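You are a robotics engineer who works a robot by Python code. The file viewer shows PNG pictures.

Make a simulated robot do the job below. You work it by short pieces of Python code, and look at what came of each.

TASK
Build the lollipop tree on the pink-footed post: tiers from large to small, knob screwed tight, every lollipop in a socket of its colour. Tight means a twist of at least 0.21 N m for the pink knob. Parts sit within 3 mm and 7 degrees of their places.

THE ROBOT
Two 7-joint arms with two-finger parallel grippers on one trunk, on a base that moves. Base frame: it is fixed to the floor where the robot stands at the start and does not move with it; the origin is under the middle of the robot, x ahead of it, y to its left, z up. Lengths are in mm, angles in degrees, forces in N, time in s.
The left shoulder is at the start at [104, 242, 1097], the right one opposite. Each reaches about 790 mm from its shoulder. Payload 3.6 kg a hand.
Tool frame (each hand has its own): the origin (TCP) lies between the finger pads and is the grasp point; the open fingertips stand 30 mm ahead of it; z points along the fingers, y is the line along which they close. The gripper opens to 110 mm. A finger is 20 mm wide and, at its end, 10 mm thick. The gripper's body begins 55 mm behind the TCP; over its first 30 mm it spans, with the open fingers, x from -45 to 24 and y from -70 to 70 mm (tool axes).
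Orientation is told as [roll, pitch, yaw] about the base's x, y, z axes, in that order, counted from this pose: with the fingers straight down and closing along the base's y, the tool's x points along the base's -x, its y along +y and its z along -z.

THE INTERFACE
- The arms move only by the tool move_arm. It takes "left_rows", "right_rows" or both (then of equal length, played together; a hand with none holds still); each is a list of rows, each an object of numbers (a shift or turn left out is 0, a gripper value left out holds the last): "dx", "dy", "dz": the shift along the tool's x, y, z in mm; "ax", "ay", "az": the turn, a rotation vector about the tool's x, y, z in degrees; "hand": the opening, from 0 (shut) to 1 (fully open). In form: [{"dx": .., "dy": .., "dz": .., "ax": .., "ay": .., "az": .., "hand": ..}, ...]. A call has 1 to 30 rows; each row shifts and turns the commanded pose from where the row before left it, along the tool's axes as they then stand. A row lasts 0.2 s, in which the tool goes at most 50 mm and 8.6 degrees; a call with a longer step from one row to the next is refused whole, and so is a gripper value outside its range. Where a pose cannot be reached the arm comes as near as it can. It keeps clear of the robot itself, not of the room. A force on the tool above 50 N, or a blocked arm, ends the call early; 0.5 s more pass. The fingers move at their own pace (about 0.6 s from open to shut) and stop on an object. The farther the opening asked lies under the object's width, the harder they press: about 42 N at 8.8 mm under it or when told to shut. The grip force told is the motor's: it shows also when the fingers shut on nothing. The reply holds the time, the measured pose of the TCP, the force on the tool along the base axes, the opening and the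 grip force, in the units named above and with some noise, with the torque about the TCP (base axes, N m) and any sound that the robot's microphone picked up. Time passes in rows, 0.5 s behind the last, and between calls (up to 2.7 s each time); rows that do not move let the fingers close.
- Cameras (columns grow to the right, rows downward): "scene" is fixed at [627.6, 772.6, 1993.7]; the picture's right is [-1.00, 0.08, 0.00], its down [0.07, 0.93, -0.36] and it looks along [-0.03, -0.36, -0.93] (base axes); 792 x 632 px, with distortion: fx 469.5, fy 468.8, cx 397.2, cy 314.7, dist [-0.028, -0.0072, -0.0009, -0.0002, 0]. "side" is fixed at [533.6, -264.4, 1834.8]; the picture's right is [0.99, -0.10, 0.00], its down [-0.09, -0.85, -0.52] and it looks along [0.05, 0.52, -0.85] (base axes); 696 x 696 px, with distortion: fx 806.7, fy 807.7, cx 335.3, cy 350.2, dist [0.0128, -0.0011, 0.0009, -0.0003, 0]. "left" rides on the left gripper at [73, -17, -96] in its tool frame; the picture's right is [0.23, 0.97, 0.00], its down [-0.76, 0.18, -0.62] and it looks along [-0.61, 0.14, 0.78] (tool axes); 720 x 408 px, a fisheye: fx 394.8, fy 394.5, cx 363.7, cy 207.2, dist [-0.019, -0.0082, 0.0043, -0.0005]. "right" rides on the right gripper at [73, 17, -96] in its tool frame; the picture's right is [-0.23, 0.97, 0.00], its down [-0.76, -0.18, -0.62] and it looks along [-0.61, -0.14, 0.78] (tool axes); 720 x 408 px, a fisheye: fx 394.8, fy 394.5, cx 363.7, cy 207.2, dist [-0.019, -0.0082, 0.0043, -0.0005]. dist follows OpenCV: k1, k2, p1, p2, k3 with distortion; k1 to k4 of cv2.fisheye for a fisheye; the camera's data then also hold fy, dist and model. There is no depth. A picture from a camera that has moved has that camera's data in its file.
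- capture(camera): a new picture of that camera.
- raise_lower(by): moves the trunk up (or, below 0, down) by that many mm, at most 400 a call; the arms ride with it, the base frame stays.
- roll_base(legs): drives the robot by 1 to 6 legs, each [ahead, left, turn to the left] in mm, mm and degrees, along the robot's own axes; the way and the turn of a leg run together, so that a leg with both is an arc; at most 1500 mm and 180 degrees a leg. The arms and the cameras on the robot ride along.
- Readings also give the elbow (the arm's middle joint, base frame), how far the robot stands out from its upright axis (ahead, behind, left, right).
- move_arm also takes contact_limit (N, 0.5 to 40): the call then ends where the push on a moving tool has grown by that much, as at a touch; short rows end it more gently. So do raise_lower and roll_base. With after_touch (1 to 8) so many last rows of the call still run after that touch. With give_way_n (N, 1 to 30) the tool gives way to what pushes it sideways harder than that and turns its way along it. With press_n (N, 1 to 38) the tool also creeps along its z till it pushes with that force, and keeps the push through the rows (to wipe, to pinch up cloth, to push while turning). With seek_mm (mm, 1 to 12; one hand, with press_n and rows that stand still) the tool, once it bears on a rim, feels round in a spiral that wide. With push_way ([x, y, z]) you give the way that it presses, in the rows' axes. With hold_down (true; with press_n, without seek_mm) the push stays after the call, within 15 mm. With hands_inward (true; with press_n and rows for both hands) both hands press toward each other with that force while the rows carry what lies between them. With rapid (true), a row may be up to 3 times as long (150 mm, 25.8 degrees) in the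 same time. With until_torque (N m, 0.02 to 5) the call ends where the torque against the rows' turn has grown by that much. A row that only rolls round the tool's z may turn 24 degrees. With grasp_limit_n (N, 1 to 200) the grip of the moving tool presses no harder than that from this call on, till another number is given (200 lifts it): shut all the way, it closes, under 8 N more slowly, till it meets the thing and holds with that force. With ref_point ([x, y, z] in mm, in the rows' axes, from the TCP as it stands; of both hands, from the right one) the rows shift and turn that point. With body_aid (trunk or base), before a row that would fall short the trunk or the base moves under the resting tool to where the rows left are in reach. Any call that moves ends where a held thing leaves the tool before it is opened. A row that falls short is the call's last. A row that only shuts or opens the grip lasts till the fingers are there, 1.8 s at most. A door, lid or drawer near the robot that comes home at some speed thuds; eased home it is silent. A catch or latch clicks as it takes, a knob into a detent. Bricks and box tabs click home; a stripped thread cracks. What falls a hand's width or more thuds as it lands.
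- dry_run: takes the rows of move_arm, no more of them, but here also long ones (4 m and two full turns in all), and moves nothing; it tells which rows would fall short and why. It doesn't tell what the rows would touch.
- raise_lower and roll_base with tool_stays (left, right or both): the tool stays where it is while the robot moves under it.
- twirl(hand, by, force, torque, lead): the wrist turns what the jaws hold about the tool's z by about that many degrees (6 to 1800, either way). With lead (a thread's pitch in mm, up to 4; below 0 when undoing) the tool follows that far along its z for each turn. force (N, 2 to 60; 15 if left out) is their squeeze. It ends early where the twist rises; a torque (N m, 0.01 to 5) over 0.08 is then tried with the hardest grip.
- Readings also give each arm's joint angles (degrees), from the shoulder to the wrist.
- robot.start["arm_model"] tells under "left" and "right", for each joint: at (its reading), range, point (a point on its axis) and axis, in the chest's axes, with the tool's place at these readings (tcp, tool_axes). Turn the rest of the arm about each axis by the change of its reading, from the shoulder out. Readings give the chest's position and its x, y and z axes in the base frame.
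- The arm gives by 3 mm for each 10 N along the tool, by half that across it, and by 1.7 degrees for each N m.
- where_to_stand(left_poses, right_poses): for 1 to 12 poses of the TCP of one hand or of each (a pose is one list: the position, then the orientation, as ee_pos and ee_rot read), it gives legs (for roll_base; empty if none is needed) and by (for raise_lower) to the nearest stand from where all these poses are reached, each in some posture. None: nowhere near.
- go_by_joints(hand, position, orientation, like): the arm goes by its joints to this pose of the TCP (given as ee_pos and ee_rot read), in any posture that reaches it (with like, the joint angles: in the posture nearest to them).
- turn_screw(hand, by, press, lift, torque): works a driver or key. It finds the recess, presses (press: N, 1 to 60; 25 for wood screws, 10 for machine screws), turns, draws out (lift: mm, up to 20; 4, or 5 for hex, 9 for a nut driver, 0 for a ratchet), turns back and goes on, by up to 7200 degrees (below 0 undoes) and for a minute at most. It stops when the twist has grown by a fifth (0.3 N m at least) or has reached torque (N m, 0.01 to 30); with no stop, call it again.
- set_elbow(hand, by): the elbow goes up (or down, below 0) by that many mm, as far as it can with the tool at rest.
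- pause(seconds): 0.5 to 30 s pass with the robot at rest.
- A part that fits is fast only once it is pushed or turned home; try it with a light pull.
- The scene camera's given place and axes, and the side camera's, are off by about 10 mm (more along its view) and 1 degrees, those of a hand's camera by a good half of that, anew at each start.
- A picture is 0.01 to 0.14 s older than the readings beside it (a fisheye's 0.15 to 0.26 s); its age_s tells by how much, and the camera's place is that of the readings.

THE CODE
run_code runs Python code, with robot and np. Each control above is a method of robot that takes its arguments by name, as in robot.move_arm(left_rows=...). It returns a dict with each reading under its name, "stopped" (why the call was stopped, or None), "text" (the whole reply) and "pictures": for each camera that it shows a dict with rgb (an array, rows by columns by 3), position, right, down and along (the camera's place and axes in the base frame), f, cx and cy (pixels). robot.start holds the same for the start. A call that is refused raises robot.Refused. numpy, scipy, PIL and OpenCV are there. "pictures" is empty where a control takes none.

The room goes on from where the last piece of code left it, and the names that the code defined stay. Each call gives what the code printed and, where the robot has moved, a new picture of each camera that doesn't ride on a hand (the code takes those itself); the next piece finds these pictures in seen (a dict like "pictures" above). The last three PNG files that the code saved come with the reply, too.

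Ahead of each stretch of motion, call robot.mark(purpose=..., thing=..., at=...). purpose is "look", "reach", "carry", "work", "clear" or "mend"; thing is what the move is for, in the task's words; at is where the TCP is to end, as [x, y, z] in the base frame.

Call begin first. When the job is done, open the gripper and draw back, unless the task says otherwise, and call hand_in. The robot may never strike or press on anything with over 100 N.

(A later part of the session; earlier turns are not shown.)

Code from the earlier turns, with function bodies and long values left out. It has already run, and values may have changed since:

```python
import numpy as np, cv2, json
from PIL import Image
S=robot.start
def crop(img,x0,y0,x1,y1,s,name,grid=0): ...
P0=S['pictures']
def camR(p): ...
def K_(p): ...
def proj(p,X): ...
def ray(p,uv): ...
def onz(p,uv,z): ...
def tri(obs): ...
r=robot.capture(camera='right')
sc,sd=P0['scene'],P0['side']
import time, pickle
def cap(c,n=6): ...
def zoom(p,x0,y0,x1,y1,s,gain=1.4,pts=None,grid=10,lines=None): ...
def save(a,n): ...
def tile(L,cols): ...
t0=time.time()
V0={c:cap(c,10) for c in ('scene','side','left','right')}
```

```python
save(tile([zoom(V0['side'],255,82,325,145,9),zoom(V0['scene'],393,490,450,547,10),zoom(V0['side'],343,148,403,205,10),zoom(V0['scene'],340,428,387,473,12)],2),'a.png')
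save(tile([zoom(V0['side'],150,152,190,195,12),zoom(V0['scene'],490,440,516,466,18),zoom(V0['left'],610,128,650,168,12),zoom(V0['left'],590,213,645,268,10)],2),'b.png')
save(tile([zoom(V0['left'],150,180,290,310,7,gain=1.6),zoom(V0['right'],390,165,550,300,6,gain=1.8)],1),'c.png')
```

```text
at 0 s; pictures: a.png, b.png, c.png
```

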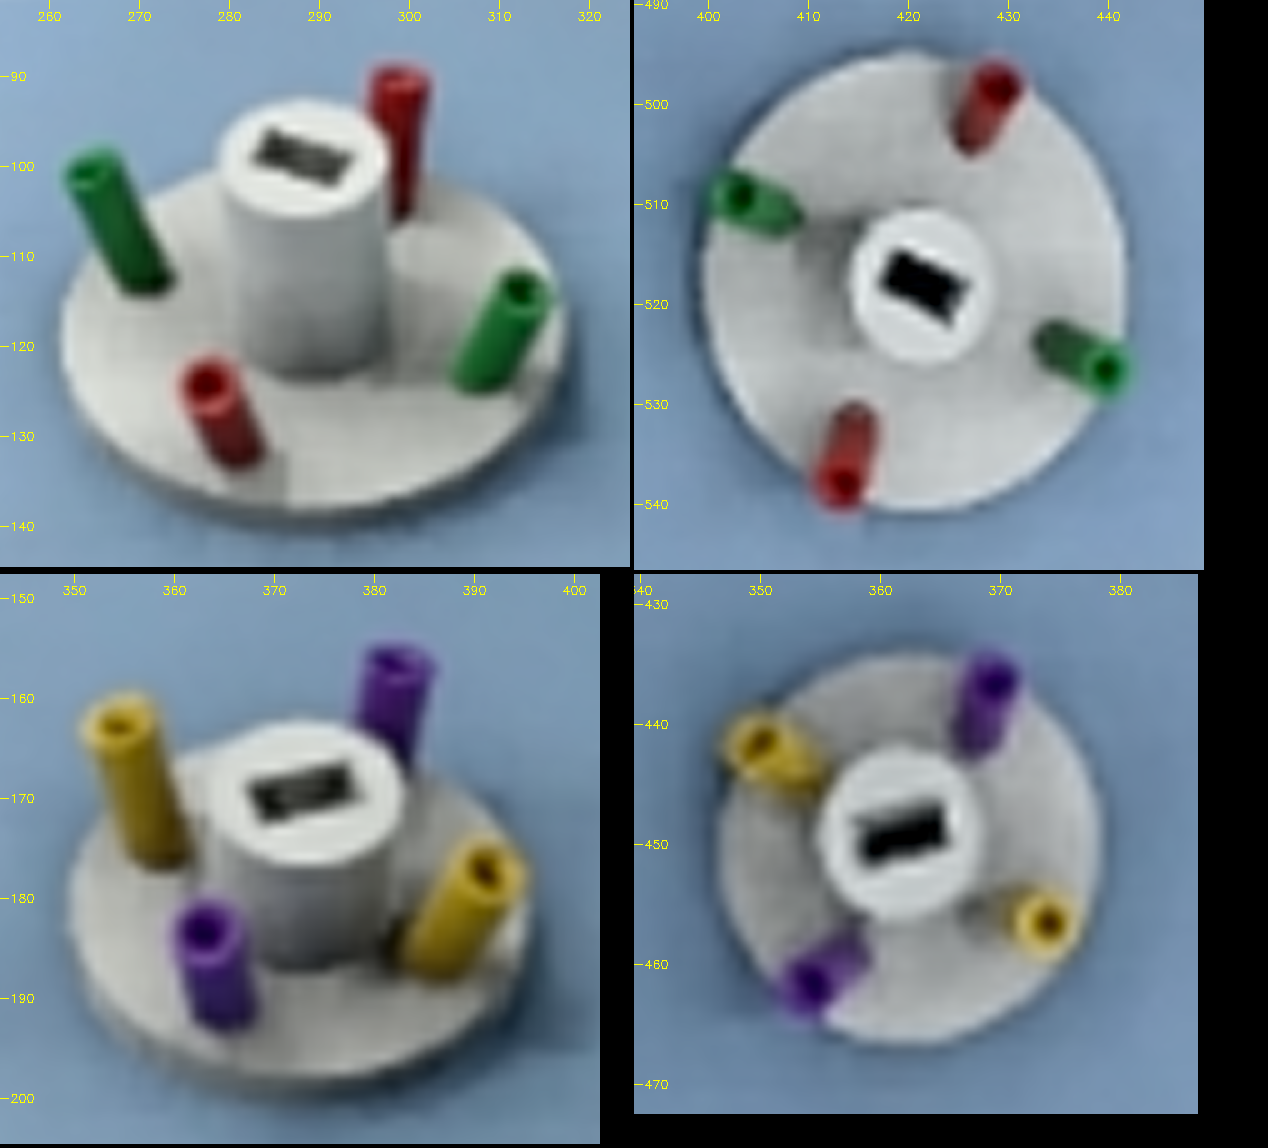

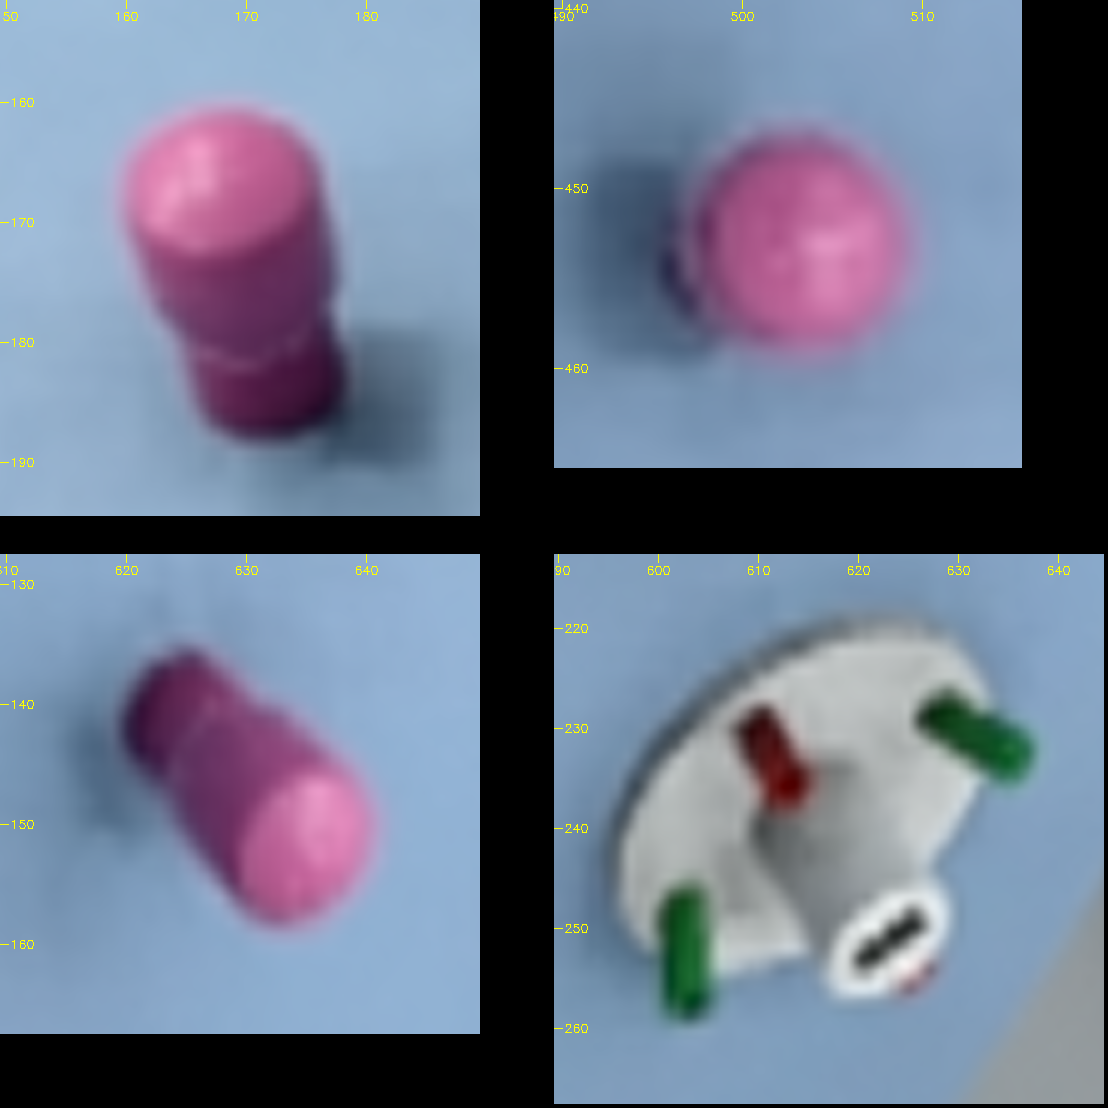

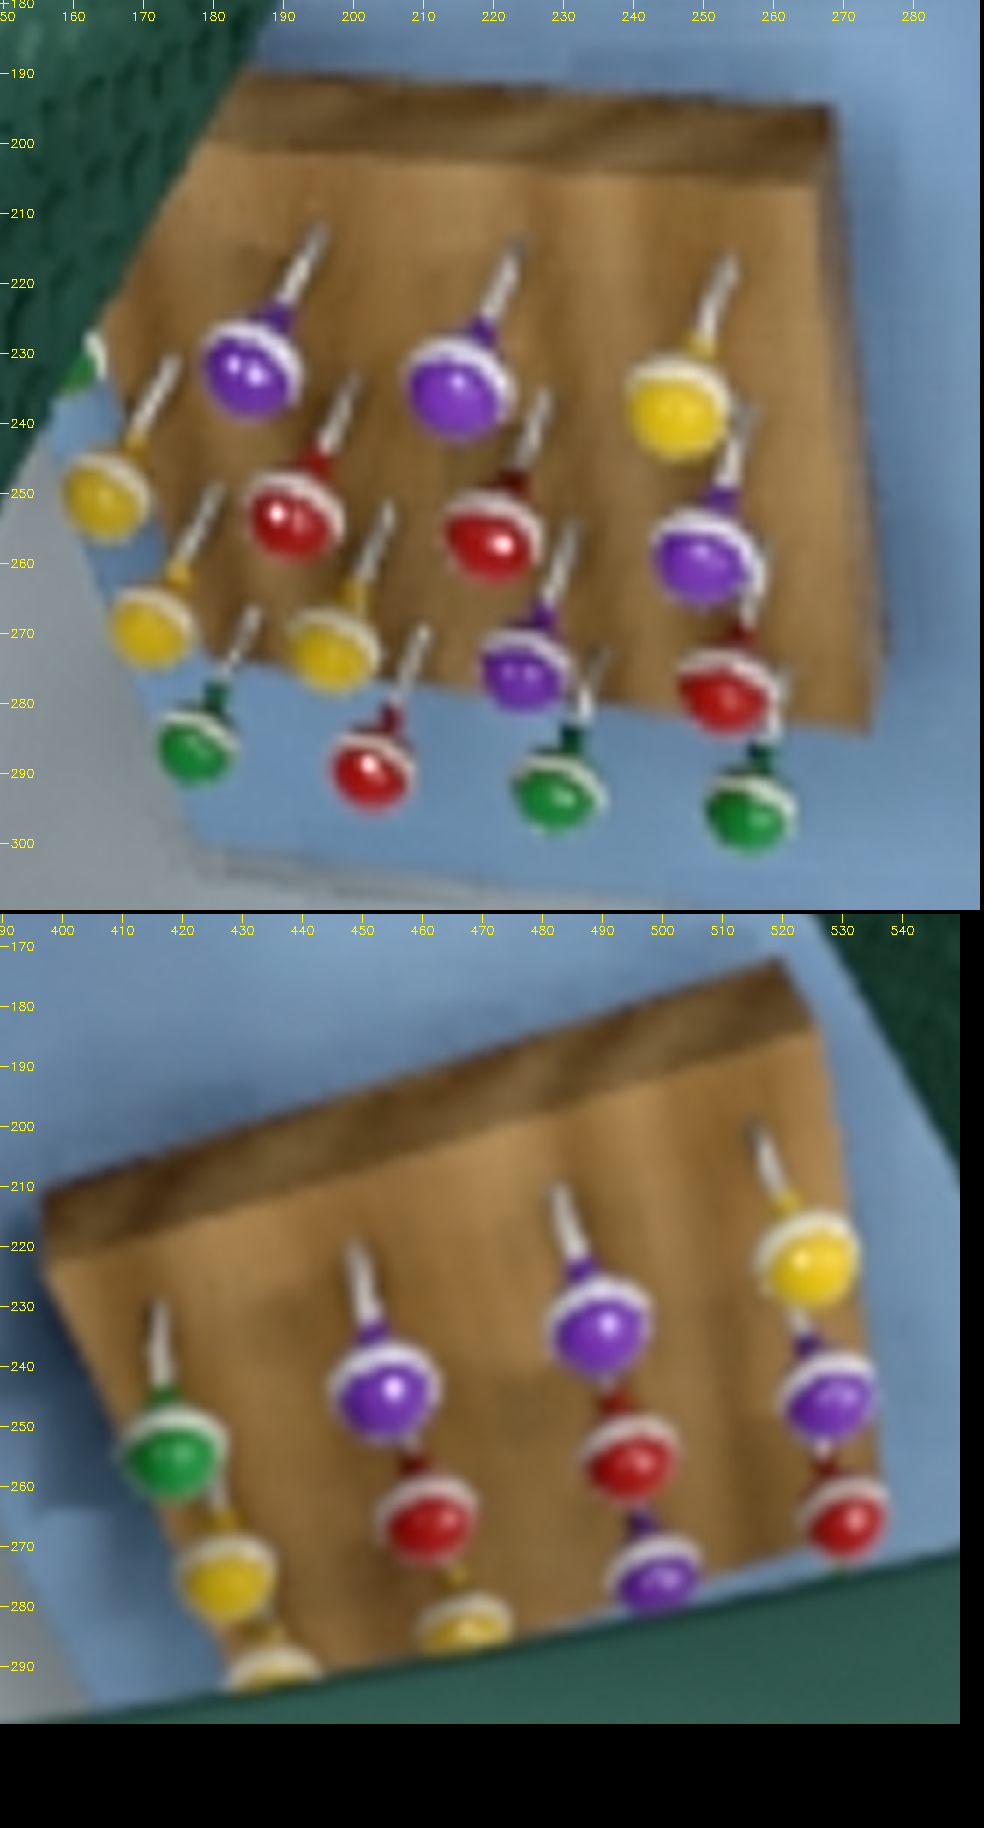

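```python
lib=r'''
import numpy as np, cv2
from scipy.spatial.transform import Rotation as Rot
from scipy.ndimage import map_coordinates
class TD:
    def __init__(s,d): s.d=d; s.used=set()
    def __getitem__(s,k): s.used.add(k); return s.d[k]
    def get(s,k,df=0.):
        if k in s.d: return s[k]
        return df
    def v(s,k,suf='xyz'): return np.array([s.get(k+'.'+c) for c in suf])
def rv(v): return cv2.Rodrigues(np.radians(np.array(v,float)))[0]
def corr(p,P):
    if not isinstance(P,TD): P=TD(P)
    c=p['cam']; q=dict(p); R=camR(p).T
    t=P.v(c); w=P.v(c,'abc')
    pos=p['position']+R@t; R=R@rv(w)
    vid=p.get('id')
    if vid is not None and (vid+'.x') in P.d:
        pos=pos+P.v(vid); R=rv(P.v(vid,'abc'))@R
    q['position']=pos; q['right'],q['down'],q['along']=R.T
    return q
def unit(v): v=np.array(v,float); return v/np.linalg.norm(v)
def cr(a,b): return np.array([a[1]*b[2]-a[2]*b[1],a[2]*b[0]-a[0]*b[2],a[0]*b[1]-a[1]*b[0]])
def basis(n,ref=(0.83,0.557,0.021)):
    a=unit(cr(n,ref)); return a,cr(n,a)
def circ(c,n,r,N):
    a,b=basis(n); t=np.arange(N)*2*np.pi/N; C,S=np.cos(t)[:,None],np.sin(t)[:,None]
    return c+r*(C*a+S*b), -S*a+C*b
def seg(a,b,N):
    t=((np.arange(N)+0.5)/N)[:,None]; return a+(b-a)*t, np.tile(unit(b-a),(N,1))
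def contours(pr,C):
    k=pr[0]; o=pr[-1]; out=[]
    if o.get('off'): return out
    if k=='cyl':
        _,a,b,r,_=pr; n=unit(b-a); N=o.get('N',24)
        if 'a' in o.get('e','abs'): out.append(circ(a,n,r,N))
        if 'b' in o.get('e','abs'): out.append(circ(b,n,r,N))
        if 's' in o.get('e','abs'):
            w=C-a; w=w-n*(w@n); D=np.linalg.norm(w); w=w/D; s=cr(n,w); ca=min(r/D,0.999); sa=np.sqrt(1-ca*ca)
            for sg in (1,-1):
                d=r*(ca*w+sg*sa*s); out.append(seg(a+d,b+d,o.get('M',6)))
    elif k=='sph':
        _,c,r,_=pr; w=C-c; D=np.linalg.norm(w); w=w/D
        out.append(circ(c+w*r*r/D,w,r*np.sqrt(1-r*r/D/D),o.get('N',24)))
    elif k=='circ':
        _,c,n,r,_=pr; out.append(circ(c,n,r,o.get('N',16)))
    elif k=='line':
        _,a,b,_=pr; out.append(seg(a,b,o.get('M',6)))
    elif k=='box':
        _,c,R,h,_=pr
        for ax in o.get('ax',(0,1,2)):
            i,j=(ax+1)%3,(ax+2)%3
            for s1 in (-1,1):
                for s2 in (-1,1):
                    m=c+R[:,i]*h[i]*s1+R[:,j]*h[j]*s2
                    out.append(seg(m-R[:,ax]*h[ax]*0.92,m+R[:,ax]*h[ax]*0.92,o.get('M',(8,8,8))[ax]))
    return out
def allcont(prs,C):
    L=[c for pr in prs for c in contours(pr,C)]
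    return np.vstack([l[0] for l in L]),np.vstack([l[1] for l in L])
def hidden(X,C,prs,eps=0.12):
    D=C-X; Ln=np.linalg.norm(D,axis=1); D=D/Ln[:,None]; H=np.zeros(len(X),bool)
    with np.errstate(all='ignore'):
      for pr in prs:
        k=pr[0]; e=eps-pr[-1].get('grow',0)
        if pr[-1].get('ghost'): continue
        if k=='sph':
            o=X-pr[1]; b=(o*D).sum(1); q=b*b-((o*o).sum(1)-(pr[2]-e)**2)
            H|=(q>0)&(-b+np.sqrt(np.abs(q))>0)
        elif k=='cyl':
            a,b_,r=pr[1:4]; h=np.linalg.norm(b_-a); n=(b_-a)/h; o=X-a; oz=o@n; dz=D@n
            op=o-oz[:,None]*n; dp=D-dz[:,None]*n; A=(dp*dp).sum(1); B=(op*dp).sum(1); q=B*B-A*((op*op).sum(1)-(r-e)**2)
            s=np.sqrt(np.abs(q)); t0=(-B-s)/A; t1=(-B+s)/A; u0=(e-oz)/dz; u1=(h-e-oz)/dz
            lo=np.maximum(np.maximum(t0,np.minimum(u0,u1)),0); hi=np.minimum(np.minimum(t1,np.maximum(u0,u1)),Ln)
            H|=(q>0)&(hi>lo)
        elif k=='box':
            c,R,h=pr[1:4]; o=(X-c)@R; d=D@R; h=np.array(h)-e
            t0=(-h-o)/d; t1=(h-o)/d
            H|=np.minimum(np.maximum(t0,t1).min(1),Ln)>np.maximum(np.minimum(t0,t1).max(1),0)
    return H
def find_edges(p,uv,nn,rng):
    s=np.arange(-rng-1,rng+1.01,0.25); pts=uv[:,None,:]+s[None,:,None]*nn[:,None,:]
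    tt=np.c_[-nn[:,1],nn[:,0]]
    img=p['rgb'].astype(np.float32); prof=0
    for k in (-0.7,0,0.7):
        q=(pts+k*tt[:,None,:]).astype(np.float32)
        prof=prof+cv2.remap(img,q[...,0],q[...,1],cv2.INTER_CUBIC,borderMode=cv2.BORDER_REPLICATE)/3
    g=np.linalg.norm(prof[:,4:]-prof[:,:-4],axis=2); s=s[2:-2]
    pk=(g[:,1:-1]>=g[:,:-2])&(g[:,1:-1]>g[:,2:])
    sc=np.where(pk,g[:,1:-1]*np.exp(-0.5*(s[1:-1]/(0.7*rng))**2),0)
    i=sc.argmax(1)+1; r=np.arange(len(uv)); a,b,c=g[r,i-1],g[r,i],g[r,i+1]
    d=s[i]+0.25*np.clip(0.5*(a-c)/(a-2*b+c-1e-9),-1,1)
    return d,np.where(sc.max(1)>0,b,0)
def measure(view,fn,P,occ,rng,gmin=6):
    q=corr(view,P); prs=fn(TD(P)); X,T=allcont(prs,q['position'])
    uv=proj(q,X); t=proj(q,X+0.2*T)-uv; tl=np.linalg.norm(t,axis=1); t/=tl[:,None]+1e-12; nn=np.c_[-t[:,1],t[:,0]]
    h,w=view['rgb'].shape[:2]
    ok=(uv[:,0]>3)&(uv[:,0]<w-4)&(uv[:,1]>3)&(uv[:,1]<h-4)&((X-q['position'])@q['along']>10)
    if 'mask' in view:
        ii=np.clip(np.round(uv).astype(int),0,[w-1,h-1]); ok&=~view['mask'][ii[:,1],ii[:,0]]
    idx=np.where(ok)[0]
    if len(idx)==0: return None
    idx=idx[~hidden(X[idx],q['position'],occ+prs)]
    if len(idx)==0: return None
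    d,g=find_edges(view,uv[idx],nn[idx],rng)
    k=g>gmin; idx=idx[k]
    if len(idx)<3: return None
    m=uv[idx]+d[k,None]*nn[idx]; n=nn[idx]; wt=np.sqrt(np.minimum(g[k]/30,1))
    def res(Pt):
        q=corr(view,Pt); X,_=allcont(fn(Pt),q['position'])
        return ((proj(q,X[idx])-m)*n).sum(1)*wt
    res.m=m; res.uv=uv[idx]
    return res
def solve(P,PR,blocks,free=None,iters=3,verbose=False):
    # blocks: (fn, sigma, robust c or None)
    names=[k for k in PR if (free is None or free(k))]; ix={k:i for i,k in enumerate(names)}; n=len(names)
    Js=None
    for it in range(iters):
        H=np.diag([1/PR[k][1]**2 for k in names]); g=np.array([(P[k]-PR[k][0])/PR[k][1]**2 for k in names]); rs=[]
        new=Js is None or it%2==0
        if new: Js=[]
        for bi,(fn,sg,c) in enumerate(blocks):
            T=TD(P); r=np.ravel(fn(T))
            if new:
                ks=[k for k in T.used if k in ix]; J=np.zeros((len(r),len(ks)))
                for j,k in enumerate(ks):
                    o=P[k]; P[k]=o+1e-3; J[:,j]=(np.ravel(fn(TD(P)))-r)/1e-3; P[k]=o
                Js.append((J,[ix[k] for k in ks]))
            J,ii=Js[bi]
            w=np.ones(len(r))/sg**2
            if c: w=w/(1+(r/c)**2)
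            if ii: H[np.ix_(ii,ii)]+=J.T@(J*w[:,None]); g[ii]+=J.T@(w*r)
            rs.append(r)
        d=-np.linalg.solve(H,g)
        for k in names: P[k]+=d[ix[k]]
        if verbose: print(it,np.median(np.abs(np.concatenate(rs))),np.abs(d).max())
    return dict(zip(names,np.sqrt(np.diag(np.linalg.inv(H))))),rs
def overlay(view,fns,P,occ=[]):
    q=corr(view,P); prs=[pr for fn in fns for pr in fn(TD(P))]; X,T=allcont(prs,q['position'])
    k=~hidden(X,q['position'],occ+prs)&((X-q['position'])@q['along']>10)
    return proj(q,X[k])
'''
exec(lib)
P={};PR={}
def par(k,v,s):
    P[k]=float(v); PR[k]=(float(v),float(s))
def par3(k,v,s,suf='xyz'):
    for c,x in zip(suf,v): par(k+'.'+c,x,s)
for c in ('scene','side'):
    par3(c,(0,0,0),8); par(c+'.z',0,14); par3(c,(0,0,0),0.7,'abc')
for c in ('left','right'):
    par3(c,(0,0,0),4); par3(c,(0,0,0),0.45,'abc')
OB={'hubL':dict(side=(275.4,512),scene=(421.85,231.25),left=(254.25,139.1)),
'L0':dict(side=(277,467.4),scene=(421.75,255.95),left=(301.25,143.4),right=(552.25,101.6)),
'L1':dict(side=(239.4,482.2),scene=(439.05,249.85),left=(295.1,112.25),right=(541.25,69.6)),
'L2':dict(side=(222.6,518.2),scene=(445.75,234.75),left=(266.1,91.9),right=(508.25,56.4)),
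'L3':dict(side=(236.8,555.2),scene=(438.15,220.15),left=(231.75,96.75),right=(472.4,73.4)),
'L4':dict(side=(275.2,570.2),scene=(421.35,214.25),left=(214.9,122.6),right=(458.9,108.6)),
'L5':dict(side=(314.2,553.6),scene=(404.95,220.05)),
'L6':dict(side=(329.6,515.6),scene=(397.75,234.55)),
'L7':dict(side=(314.2,480.6),scene=(404.75,249.65)),
'l03':dict(side=(407.5,483.5),scene=(362.7,230.8),left=(246.4,237.4),right=(524.2,221.9)),
'l00':dict(side=(452.3,618.7),scene=(351.2,181.7),right=(418.2,254.2)),
'l33':dict(side=(522.5,454.8),scene=(308,241.7),left=(256.7,295.4)),
'l30':dict(side=(576.8,584.5),scene=(298.7,192),left=(177.7,286)),
'hubM':dict(side=(288.2,99.0),scene=(421.55,518.3),left=(623.1,251.1)),
'M0':dict(side=(277.6,124.1),scene=(429.3,498.4),left=(613,235.3)),
'M1':dict(side=(312.3,113.7),scene=(403.2,509.1)),
'M2':dict(side=(298.7,90.5),scene=(413.5,537.6)),
'M3':dict(side=(264.6,100.6),scene=(439.8,526.5)),
'hubS':dict(side=(372.9,169.2),scene=(361.6,449.1)),
'S0':dict(side=(363,183.4),scene=(369.6,436.6)),
'S1':dict(side=(390.9,176.9),scene=(350.2,441.5)),
'S2':dict(side=(382.1,156.5),scene=(354.3,461.5)),
'S3':dict(side=(354.2,162.6),scene=(374.0,456.5)),
'knob':dict(side=(167.8,166.2),scene=(503.2,453),left=(635,152.3)),
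'scr1':dict(side=(289,283.6),scene=(417.5,368.3),left=(480.8,193.3)),
'scr2':dict(side=(314.5,368.8),scene=(403.5,313.3),left=(391,187),right=(629.3,119.3)),
'stud':dict(side=(297.5,256.8),scene=(411.8,318.8),left=(452.5,262.5)),
'tc1':dict(side=(103.5,107),scene=(565,539),left=(709,118)),
'tc2':dict(side=(432,51),scene=(303,606)),
'tc0':dict(scene=(444.5,162),left=(110.5,47),right=(289,72.5)),
'rk':dict(side=(379.5,487),scene=(375,246),left=(265.5,206),right=(526,183.5)),
}
Pp=dict(P);PRp=dict(PR)
bl=[]
for n,o in OB.items():
    X,_=tri([(V0[c],uv) for c,uv in o.items()])
    for c,x in zip('xyz',X): Pp['p'+n+'.'+c]=x; PRp['p'+n+'.'+c]=(x,1000)
    for c,uv in o.items():
        bl.append(((lambda T,n=n,c=c,uv=uv: proj(corr(V0[c],T),T.v('p'+n))[0]-uv),0.4,0.7))
bl.append((lambda T:[T['ptc1.z']-T['ptc0.z'],T['ptc1.z']-T['ptc2.z']],2,None))
bl.append((lambda T:[T['pl03.z']-T['pl00.z'],T['pl33.z']-T['pl00.z'],T['pl30.z']-T['pl00.z'],T['pL0.z']-T['pM0.z'],T['pL0.z']-T['pS0.z']],1,2))
sg,rs=solve(Pp,PRp,bl,iters=12)
for c in ('scene','side','left','right'): print(c,TD(Pp).v(c).round(1),TD(Pp).v(c,'abc').round(2),[round(sg[c+'.'+k],2) for k in 'xyzabc'])
i=0
for n,o in OB.items():
    print(n,TD(Pp).v('p'+n).round(1),[rs[i+j].round(1).tolist() for j in range(len(o))]); i+=len(o)
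print(sg['phubL.x'],sg['phubL.y'],sg['phubL.z'])
```

```text
scene [  8.2  -8.3 -13.8] [-0.12 -0.19  0.1 ] [np.float64(5.34), np.float64(5.21), np.float64(8.58), np.float64(0.17), np.float64(0.24), np.float64(0.26)]
side [ 6.4 -2.8  4.2] [-0.22 -0.04  0.06] [np.float64(4.36), np.float64(3.55), np.float64(6.15), np.float64(0.13), np.float64(0.2), np.float64(0.22)]
left [ 2.  -2.2  5.4] [ 0.11 -0.16 -0.31] [np.float64(2.9), np.float64(2.97), np.float64(2.76), np.float64(0.2), np.float64(0.2), np.float64(0.2)]
right [-1.6  2.1 -3.1] [ 0.03 -0.49  0.17] [np.float64(3.09), np.float64(3.06), np.float64(2.78), np.float64(0.29), np.float64(0.26), np.float64(0.23)]
hubL [502.7  91.6 878.3] [[0.1, -0.1], [0.0, -0.0], [-0.1, -0.2]]
L0 [507.8 158.5 858.8] [[-0.0, 0.0], [0.3, 0.0], [-0.4, 0.4], [0.2, -0.2]]
L1 [458.7 142.8 859.5] [[0.1, 0.2], [0.1, -0.2], [0.1, 0.2], [0.1, -0.2]]
L2 [435.3  97.6 859.6] [[-0.2, -0.2], [-0.1, 0.2], [-0.0, -0.0], [-0.2, 0.2]]
L3 [451.2  48.5 859.9] [[-0.1, 0.0], [-0.0, 0.2], [-0.0, -0.1], [0.0, 0.3]]
L4 [496.7  25.1 860.4] [[-0.0, -0.0], [0.1, 0.1], [0.0, -0.4], [0.0, 0.4]]
L5 [545.4  40.3 860.2] [[-0.0, 0.0], [-0.0, 0.0]]
L6 [569.1  86.2 860.3] [[0.1, -0.0], [0.1, -0.0]]
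L7 [554.1 135.1 859.2] [[-0.1, 0.0], [-0.1, 0.0]]
l03 [665.4  97.6 912.4] [[-0.1, 0.1], [-0.2, -0.2], [0.3, 0.1], [-0.0, 0.0]]
l00 [690.5 -64.5 912.3] [[-0.2, -0.0], [-0.4, 0.0], [-0.1, 0.1]]
l33 [812.5 120.1 912.4] [[0.0, -0.1], [-0.0, 0.0], [-0.1, -0.1]]
l30 [837.7 -42.1 912.3] [[0.0, -0.1], [-0.1, -0.1], [-0.1, -0.2]]
hubM [573.4 823.4 876.5] [[-0.1, -0.1], [-0.1, 0.0], [-0.1, -0.0]]
M0 [551.6 783.4 859.3] [[-0.0, 0.0], [-0.3, 0.0], [0.1, -0.2]]
M1 [612.4 801.6 859.9] [[-0.1, 0.0], [-0.1, 0.0]]
M2 [594.1 862.9 858.7] [[-0.0, 0.0], [-0.0, 0.0]]
M3 [533.1 844.6 857.9] [[-0.0, -0.0], [-0.0, 0.0]]
hubS [699.2 661.9 861.1] [[0.2, -0.0], [0.2, 0.0]]
S0 [679.3 634.4 859.2] [[0.0, 0.1], [0.0, 0.1]]
S1 [725.8 642.2 861. ] [[0.0, -0.0], [0.1, 0.0]]
S2 [717.9 688.8 860.6] [[0.1, -0.0], [0.2, 0.0]]
S3 [670.8 680.9 859.8] [[0.2, -0.0], [0.3, 0.0]]
knob [368.  697.3 867.6] [[0.1, 0.1], [0.1, -0.0], [0.1, -0.0]]
scr1 [545.8 468.7 831.7] [[0.1, 0.2], [0.9, 0.1], [0.0, 0.2]]
scr2 [570.4 314.6 832.9] [[-0.1, 0.2], [0.5, 0.2], [0.2, 0.4], [-0.2, 0.1]]
stud [559.7 391.2 996.3] [[0.4, -0.3], [0.2, -0.5], [0.1, -0.4]]
tc1 [245.3 897.7 823.3] [[-0.2, 0.0], [-0.1, 0.1], [-0.2, 0.1]]
tc2 [855.  986.6 821.9] [[-0.2, -0.1], [-2.5, -0.1]]
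tc0 [ 409.1 -181.9  824.4] [[-1.9, 0.3], [-0.0, 0.3], [-0.1, -0.3]]
rk [636.2 116.8 861.1] [[0.0, 0.1], [-0.3, -0.4], [0.0, 0.1], [0.1, -0.4]]
3.7326125735624913 3.079546677826074 5.580232560232279
at 0 s; pictures: none, as the robot has not moved
```

```python
for k in list(P): P[k]=Pp[k]
Z=np.array([0,0,1.])
def rz(a): a=np.radians(a); return np.array([[np.cos(a),-np.sin(a),0],[np.sin(a),np.cos(a),0],[0,0,1.]])
par('tz',825.5,20)
NS={'L':8,'M':4,'S':4}
for k,v,s in [('th',6,3),('rh',16.3,3),('sl',19,3),('sw',10,3),('zt',34,5),('tilt',24,8),('rs',5.3,2),('rb',2.6,1.5)]: par(k,v,s)
for t,R,H,rt,ph in [('L',71,52,67,22.5),('M',53,51,45,0),('S',40,35,33.3,45)]:
    par(t+'.R',R,8);par(t+'.H',H,8);par(t+'.rt',rt,5);par(t+'.ph',ph,6)
for n,x,y,yaw in [('L0',502.6,91.7,17.7),('M0',573,823.2,-29),('S0',698.6,661.6,9)]:
    par(n+'.x',x,20);par(n+'.y',y,20);par(n+'.yaw',yaw,20)
def pose_table(n):
    return lambda T:(np.array([T[n+'.x'],T[n+'.y'],T['tz']]),rz(T[n+'.yaw']))
def socket(T,t,i,c,R):
    a=np.radians(T[t+'.ph']+360/NS[t]*i); e=R@np.array([np.cos(a),np.sin(a),0]); z=R[:,2]; tl=np.radians(T['tilt'])
    return c+e*T[t+'.rt']+z*T['zt'], e*np.sin(tl)+z*np.cos(tl)
def tier(t,pose,slot=True):
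    def fn(T):
        c,R=pose(T); z=R[:,2]; top=c+z*T[t+'.H']
        o=[('cyl',c,c+z*T['th'],T[t+'.R'],dict(N=60,e='b')),('cyl',c+z*T['th'],top,T['rh'],dict(N=28,e='bs',M=8))]
        if slot:
            a=R[:,0]*T['sl']/2; b=R[:,1]*T['sw']/2
            for s in (1,-1):
                o.append(('line',top+s*b-0.8*a,top+s*b+0.8*a,dict(M=6))); o.append(('line',top+s*a-0.6*b,top+s*a+0.6*b,dict(M=3)))
        for i in range(NS[t]):
            m,d=socket(T,t,i,c,R); Ls=(T['zt']-T['th'])/(d@z)
            o.append(('cyl',m-d*Ls,m,T['rs'],dict(N=12,e='bs',M=6)))
        return o
    return fn
for k,v,s in [('post.x',558.5,20),('post.y',391.5,20),('post.yaw',99,30),('post.l',17,3),('post.w',8,3),('post.h',160,15),('foot.R',68,8),('foot.h',10,6),('stud.r',2.5,1.5),('stud.h',11,5)]: par(k,v,s)
def post(T):
    c=np.array([T['post.x'],T['post.y'],T['tz']]); h0=T['foot.h']; h=T['post.h']
    return [('cyl',c,c+Z*h0,T['foot.R'],dict(N=60,e='ab')),('box',c+Z*(h+h0)/2,rz(T['post.yaw']),np.array([T['post.l']/2,T['post.w']/2,(h-h0)/2]),dict(M=(4,2,20))),('cyl',c+Z*h,c+Z*(h+T['stud.h']),T['stud.r'],dict(e='s',M=3))]
for k,v,s in [('rack.x',751.5,20),('rack.y',27.8,20),('rack.yaw',8.7,10),('rack.a',100,10),('rack.b',102,10),('rack.h',35,10),('pitch',52,5),('pitch2',52,5),('lol.z',86.5,10),('lol.R',12,3),('band.R',13.2,3),('band.h',3.5,2),('stick.r',2,1)]: par(k,v,s)
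P['pitch']=49.6;P['pitch2']=54.7
def rack(T):
    c=np.array([T['rack.x'],T['rack.y'],T['tz']+T['rack.h']/2])
    return [('box',c,rz(T['rack.yaw']),np.array([T['rack.a'],T['rack.b'],T['rack.h']/2]),dict(M=(20,20,3)))]
def lolprims(T,c,d,L=45):
    return [('sph',c,T['lol.R'],dict(N=24)),('cyl',c-d*T['band.h']/2,c+d*T['band.h']/2,T['band.R'],dict(N=24,e='ab')),('cyl',c-d*L,c-d*24,T['stick.r'],dict(e='s',M=5))]
def rackhole(T,i,j):
    return np.array([T['rack.x'],T['rack.y'],T['tz']+T['rack.h']])+rz(T['rack.yaw'])@np.array([(i-1.5)*T['pitch'],(j-1.5)*T['pitch2'],0])
def lolhead(T,i,j):
    h=rackhole(T,i,j); h[2]=T['tz']+T['lol.z']; return h+np.array([T[f'l{i}{j}.x'],T[f'l{i}{j}.y'],0])
def lol(i,j):
    def fn(T):
        c=lolhead(T,i,j); return lolprims(T,c,Z)
    return fn
for i in range(4):
    for j in range(4): par(f'l{i}{j}.x',0,0.7);par(f'l{i}{j}.y',0,0.7)
for k,v,s in [('tb.x',245.3,20),('tb.y',897.7,20),('tb.yaw',8.6,5),('tb.a',615,20),('tb.b',1092,20)]: par(k,v,s)
def table(T):
    c=np.array([T['tb.x'],T['tb.y'],T['tz']]); R=rz(T['tb.yaw']); a=R[:,0]*T['tb.a']; b=-R[:,1]*T['tb.b']
    return [('line',c,c+a,dict(M=25)),('line',c,c+b,dict(M=50)),('line',c+b,c+a+b,dict(M=25))]
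for k,v,s in [('kn.x',368.5,20),('kn.y',697.3,20),('kn.r',13,3),('kn.h',41,8),('kn.r0',10,3),('kn.h0',15,6)]: par(k,v,s)
def knobprims(T,c,z): return [('cyl',c+z*T['kn.h0'],c+z*T['kn.h'],T['kn.r'],dict(N=24,e='bs')),('cyl',c,c+z*T['kn.h0'],T['kn.r0'],dict(N=20,e='as',M=3))]
def knob0(T): return knobprims(T,np.array([T['kn.x'],T['kn.y'],T['tz']]),Z)
L0=tier('L',pose_table('L0'));M0=tier('M',pose_table('M0'));S0=tier('S',pose_table('S0'))
LOL={(i,j):lol(i,j) for i in range(4) for j in range(4)}
def robomask(p):
    a=p['rgb']; R_,G,B=a[...,0],a[...,1],a[...,2]
    m=((G>R_*1.25)&(G>B*0.98)&(G<B*1.6)&(G<110))|((a.max(2)<22))
    m=cv2.morphologyEx(m.astype(np.uint8),cv2.MORPH_OPEN,np.ones((9,9),np.uint8))
    return cv2.dilate(m,np.ones((9,9),np.uint8))>0
for c in ('left','right'): V0[c]['mask']=robomask(V0[c])
V0['left']['objs']=[L0,M0,post,rack,table,knob0]+list(LOL.values())
V0['right']['objs']=[L0,post,rack,table]+list(LOL.values())
for c in ('scene','side'): V0[c]['objs']=[L0,M0,S0,post,rack,table,knob0]+list(LOL.values())
def mkblocks(views,rng,only=None,sig=0.5):
    bl=[]
    for v in views:
        prs={f:f(TD(P)) for f in v['objs']}
        for f in v['objs']:
            if only is not None and f not in only: continue
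            occ=[pr for g in v['objs'] if g is not f for pr in prs[g]]
            r=measure(v,f,P,occ,rng)
            if r is not None: bl.append((r,sig,0.5))
    return bl
t0=time.time()
VS=list(V0.values())
iscam=lambda k:k.split('.')[0] in('scene','side','left','right')
for rng,fr in [(3,lambda k:not iscam(k)),(2,lambda k:not iscam(k)),(1.5,None),(1.2,None)]:
    sg,rs=solve(P,PR,mkblocks(VS,rng),free=fr,iters=4); print(np.median(np.abs(np.concatenate(rs))),time.time()-t0)
def show(pref=None):
    print(', '.join(f'{k}={P[k]:.2f}({sg.get(k,0):.2f})' for k in P if (pref is None and not (k[0]=='l' and k[1].isdigit())) or (pref and k.startswith(pref))))
show()
def ov(v,box,s,gain=1.4,fns=None): return zoom(v,*box,s,gain=gain,pts=overlay(v,fns or v['objs'],P),grid=20)
save(tile([ov(V0['side'],(210,455,345,590),5),ov(V0['side'],(245,245,365,385),5),ov(V0['left'],(205,75,315,185),6),ov(V0['left'],(378,148,495,270),6)],2),'a.png')
save(tile([ov(V0['side'],(370,440,600,660),3),ov(V0['left'],(150,180,290,310),5),ov(V0['side'],(255,82,405,205),5),ov(V0['left'],(560,110,720,270),4)],2),'b.png')
```

```text
0.31261921947356613 3.0081913471221924
0.2557364200011762 5.873098134994507
0.21782532177348451 9.385382652282715
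0.21009172420590652 12.535269260406494
scene.x=11.49(3.90), scene.y=-4.70(3.68), scene.z=-13.06(6.07), scene.a=0.07(0.05), scene.b=-0.40(0.09), scene.c=0.15(0.21), side.x=4.93(3.32), side.y=1.05(2.73), side.z=3.16(4.76), side.a=-0.07(0.02), side.b=0.11(0.12), side.c=-0.04(0.19), left.x=1.12(2.51), left.y=-2.33(2.60), left.z=5.42(2.61), left.a=0.06(0.05), left.b=-0.17(0.14), left.c=-0.28(0.18), right.x=-0.34(2.78), right.y=2.99(2.62), right.z=-3.42(2.62), right.a=-0.04(0.06), right.b=-0.74(0.15), right.c=0.07(0.18), tz=827.73(4.40), th=8.08(0.21), rh=15.82(0.12), sl=18.06(0.30), sw=9.90(0.22), zt=31.37(0.28), tilt=26.97(0.35), rs=5.51(0.05), rb=2.60(1.50), L.R=69.65(0.46), L.H=49.95(0.42), L.rt=67.63(0.45), L.ph=22.40(1.75), M.R=48.75(0.33), M.H=49.89(0.40), M.rt=46.02(0.33), M.ph=1.19(2.55), S.R=37.96(0.27), S.H=33.79(0.38), S.rt=35.46(0.27), S.ph=45.61(2.76), L0.x=504.06(2.67), L0.y=90.40(2.57), L0.yaw=17.99(1.76), M0.x=574.60(3.91), M0.y=822.15(5.12), M0.yaw=-29.25(2.55), S0.x=700.42(3.96), S0.y=661.34(4.39), S0.yaw=9.47(2.77), post.x=561.25(3.00), post.y=390.27(3.04), post.yaw=98.26(0.70), post.l=17.53(0.29), post.w=9.52(0.19), post.h=154.83(1.13), foot.R=68.94(0.45), foot.h=11.61(0.24), stud.r=3.21(0.23), stud.h=10.98(5.00), rack.x=751.75(3.69), rack.y=27.37(3.07), rack.yaw=8.75(0.23), rack.a=99.49(0.66), rack.b=104.14(0.69), rack.h=33.64(0.35), pitch=49.73(0.36), pitch2=54.73(0.39), lol.z=83.72(0.59), lol.R=11.33(0.08), band.R=13.05(0.09), band.h=0.06(0.10), stick.r=2.26(0.06), tb.x=244.92(3.84), tb.y=894.55(5.46), tb.yaw=8.54(0.23), tb.a=614.86(20.00), tb.b=1090.90(7.13), kn.x=369.04(3.24), kn.y=696.01(4.33), kn.r=12.99(0.14), kn.h=39.95(0.44), kn.r0=10.28(0.24), kn.h0=15.00(6.00)
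at 0 s; pictures: a.png, b.png
```

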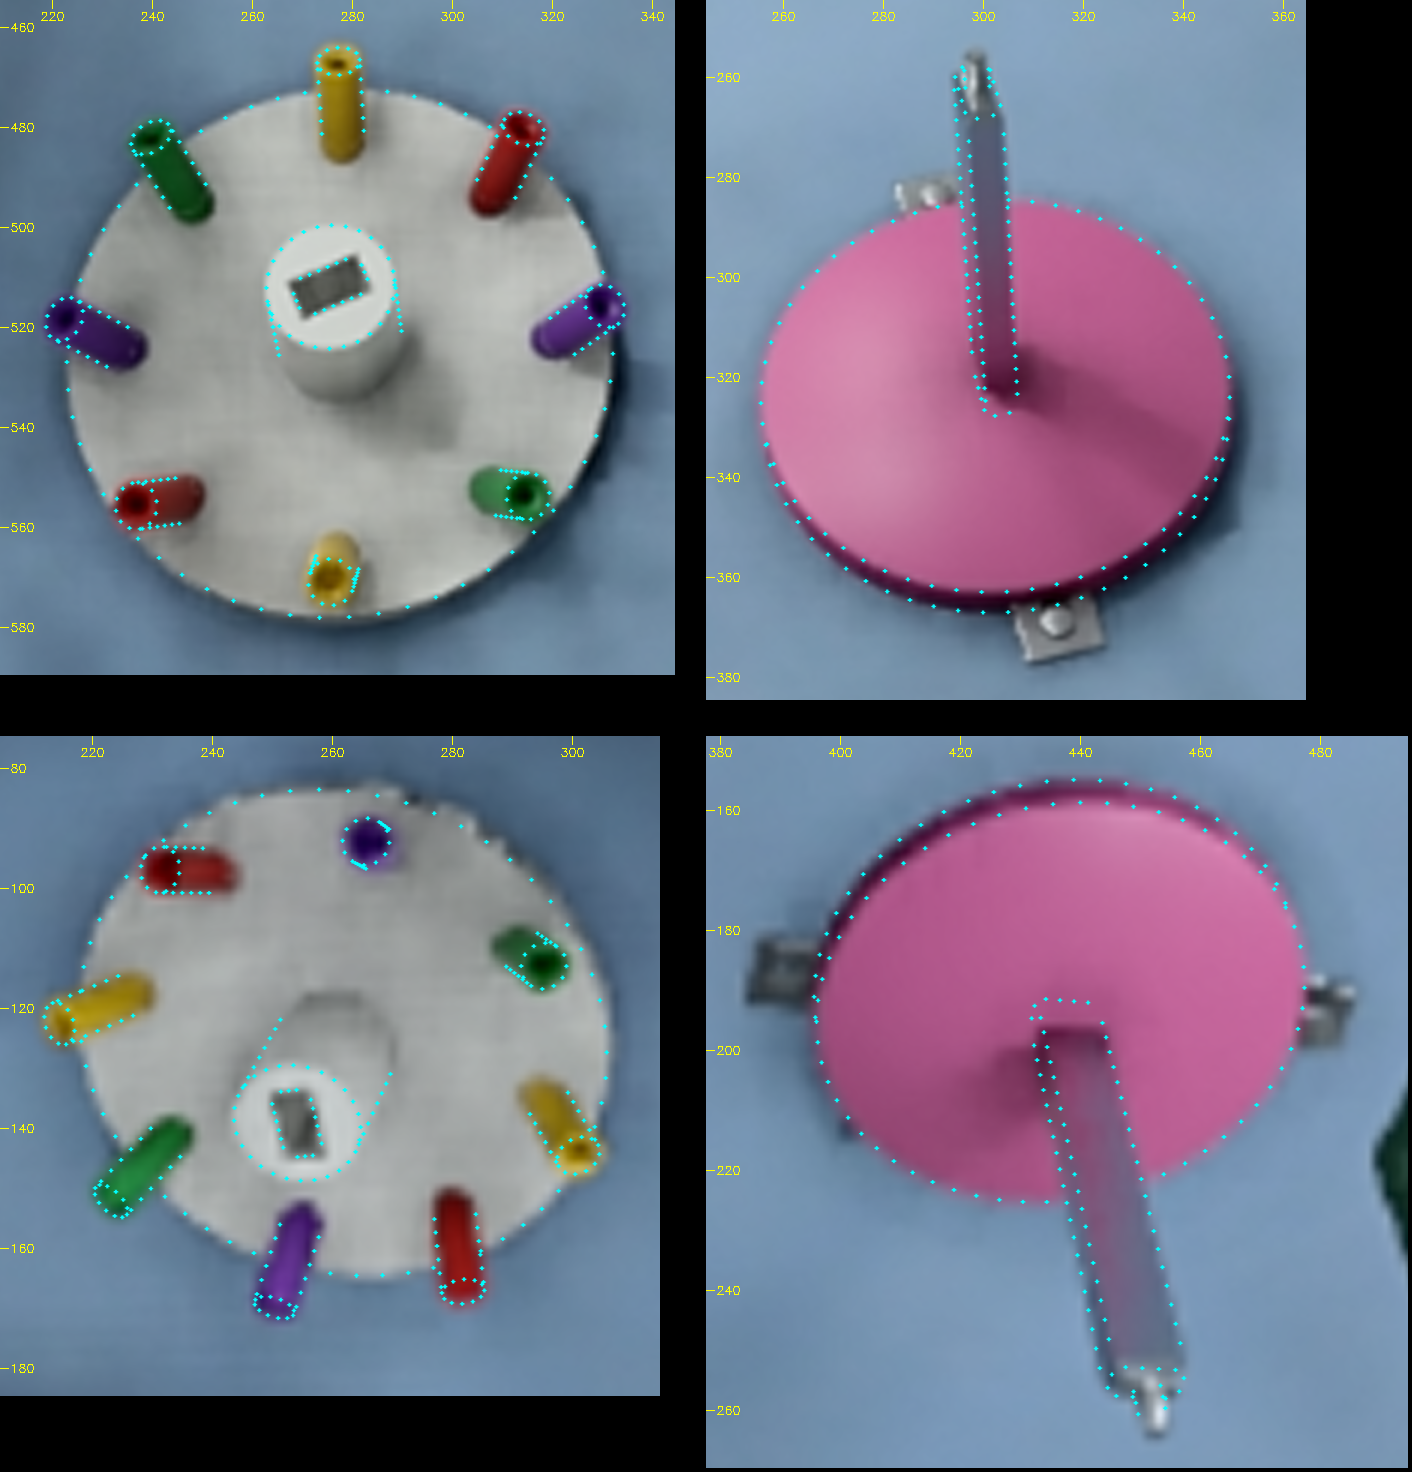

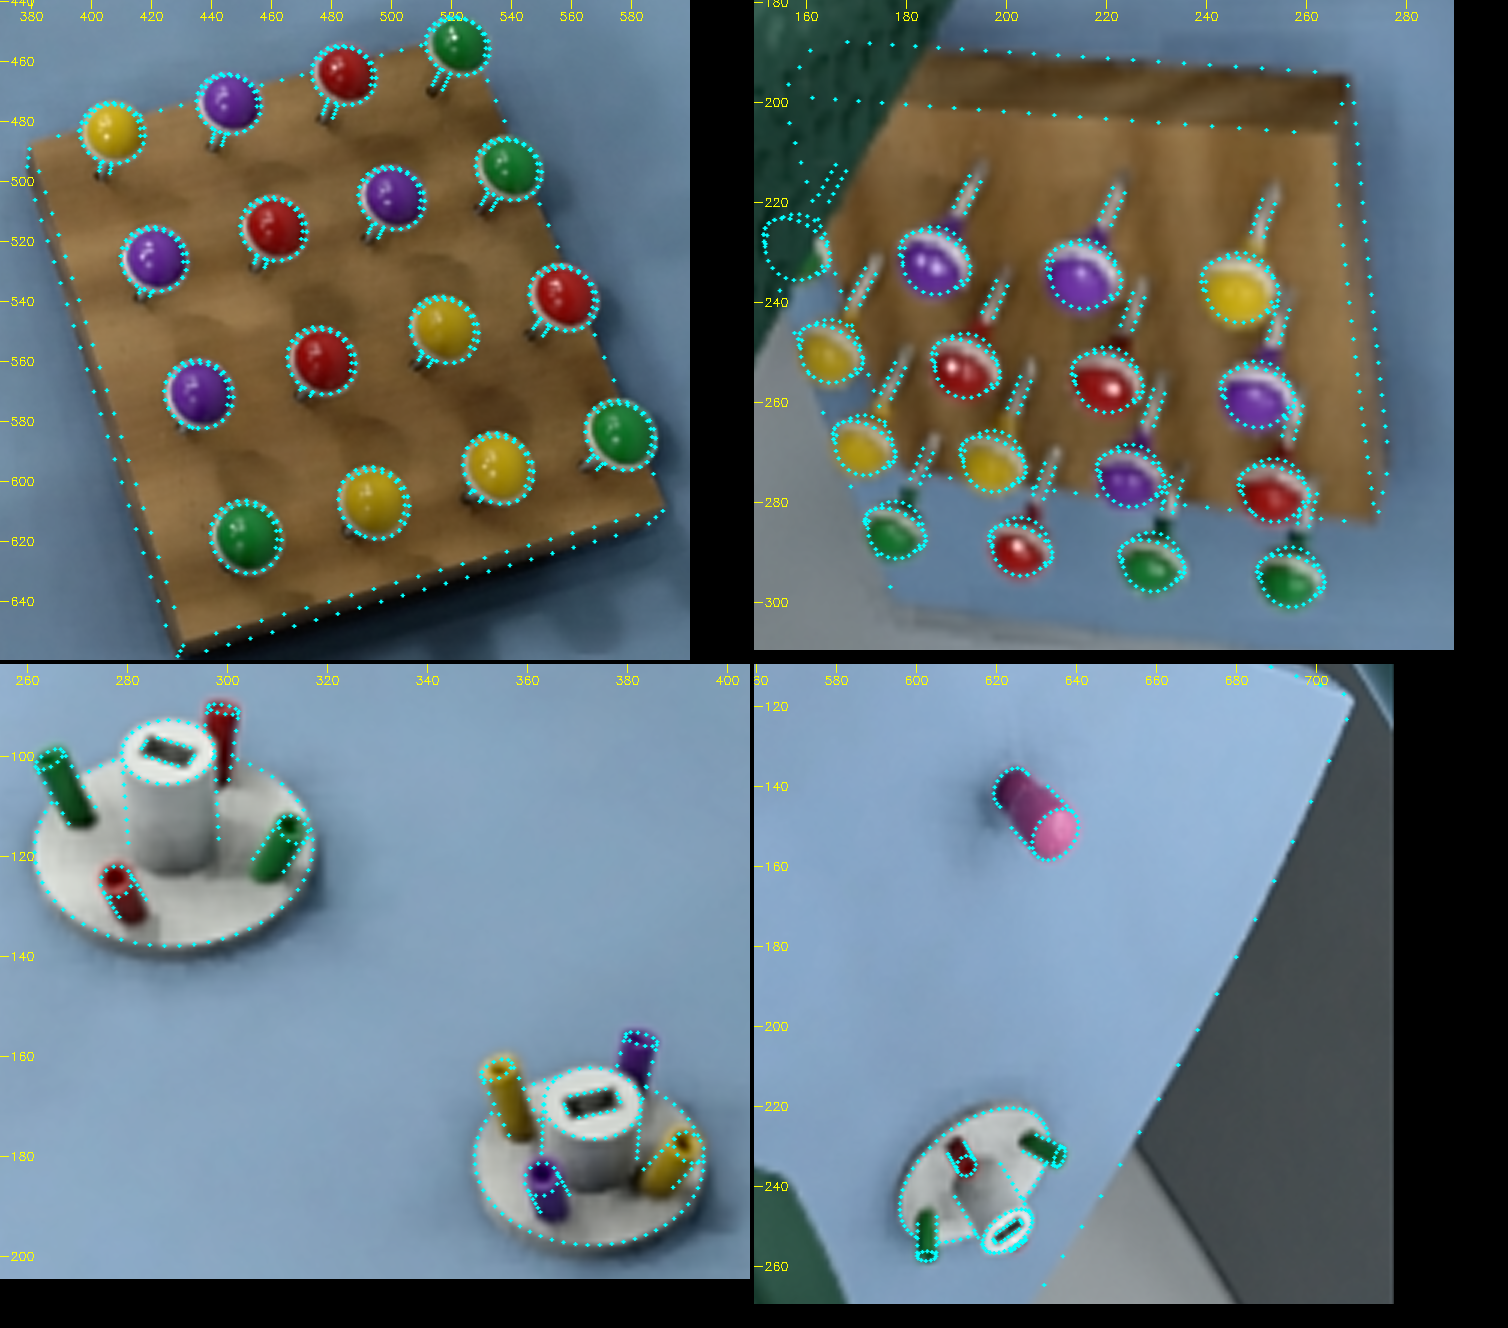

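```python
R00=np.diag([-1.,1,-1])
def e2R(e): return Rot.from_euler('xyz',e,degrees=True).as_matrix()@R00
def R2e(R): return Rot.from_matrix(R@R00.T).as_euler('xyz',degrees=True)
AM=S['arm_model']
def fk(h,q,full=False):
    m=AM[h]; R=np.eye(3); t=np.zeros(3); pts=[];axs=[]
    for i in range(7):
        a=unit(m['axis'][i]); p=np.array(m['point'][i]); pts.append(R@p+t); axs.append(R@a)
        Ri=rv(a*(q[i]-m['at'][i])); t=R@(p-Ri@p)+t; R=R@Ri
    pos=R@np.array(m['tcp'])+t; Rt=R@np.array(m['tool_axes']).T
    return (pos,Rt,np.array(pts),np.array(axs)) if full else (pos,Rt)
Cp=np.array(S['chest position']);CR=np.array(S['chest axes']).T
for h in ('left','right'):
    p,R,pts,axs=fk(h,AM[h]['at'],True); print(Cp+CR@p,R2e(CR@R)); print((Cp+pts@CR.T).round(0)); 
    print(np.linalg.norm(np.diff(np.vstack([pts,p]),axis=0),axis=1).round(1),[round(np.degrees(np.arccos(axs[i]@axs[i+1])),1) for i in range(6)])
    p,R,pts,axs=fk(h,[0]*7,True); print(pts.round(0),p.round(0),R.round(2))
def W(l=None,r=None):
    kw={}
    if l: kw['left_poses']=l
    if r: kw['right_poses']=r
    o=robot.where_to_stand(**kw); return o['text']
print(W(r=[[504,90,890,0,0,18],[561,390,1050,0,0,98]]))
print(W(l=[[504,90,890,0,0,18],[561,390,1050,0,0,-82]]))
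print(W(l=[[575,822,890,0,0,0],[561,390,1050,0,0,0],[700,661,880,0,0,0],[369,696,880,0,0,0]]))
print(W(r=[[838,-42,930,0,0,0],[812,120,930,0,0,0],[660,390,960,0,-27,0],[561,490,960,27,0,0]]))
save(zoom(V0['scene'],430,0,720,380,4,gain=1.6,grid=20),'a.png')
save(zoom(V0['side'],0,140,250,696,2.5,gain=1.6,grid=20),'b.png')
```

```text
[ 284.66803  201.72127 1270.79064] [-0.06872518  0.02924524  0.08081472]
[[ 105.  174. 1096.]
 [ 105.  242. 1096.]
 [ 138.  308. 1154.]
 [ 224.  440. 1308.]
 [ 252.  373. 1372.]
 [ 285.  202. 1461.]
 [ 285.  202. 1406.]]
[ 68.   93.6 220.4  96.7 195.8  55.  135. ] [np.float64(90.0), np.float64(90.0), np.float64(90.0), np.float64(90.0), np.float64(60.0), np.float64(60.0)]
[[  19.  174.    0.]
 [  19.  242.    0.]
 [  19.  242.  -93.]
 [  49.  242. -312.]
 [  20.  242. -404.]
 [  20.  242. -600.]
 [  20.  242. -655.]] [  20.  242. -790.] [[-1.  0.  0.]
 [ 0.  1.  0.]
 [-0.  0. -1.]]
[ 342.79039  -61.08229 1220.14656] [0.00691124 0.03610586 0.03103193]
[[ 105. -173. 1096.]
 [ 104. -241. 1096.]
 [ 166. -276. 1157.]
 [ 314. -331. 1311.]
 [ 336. -249. 1357.]
 [ 343.  -61. 1410.]
 [ 343.  -61. 1355.]]
[ 68.   93.7 220.3  96.7 195.9  55.  135. ] [np.float64(90.0), np.float64(90.0), np.float64(90.0), np.float64(90.0), np.float64(60.0), np.float64(60.0)]
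[[  19. -174.    0.]
 [  19. -242.    0.]
 [  19. -242.  -93.]
 [  49. -242. -312.]
 [  20. -242. -404.]
 [  20. -242. -600.]
 [  20. -242. -655.]] [  20. -242. -790.] [[-1. -0.  0.]
 [-0.  1.  0.]
 [-0.  0. -1.]]
legs: [[150.0, 300.0, 0.0]]
by: 0.0
legs: [[75.0, 0.0, 0.0]]
by: 0.0
legs: [[150.0, 225.0, 0.0]]
by: 0.0
legs: [[150.0, 150.0, 0.0], [0.0, 0.0, 30.0]]
by: 0.0
at 0 s; pictures: scene, side, a.png, b.png
```

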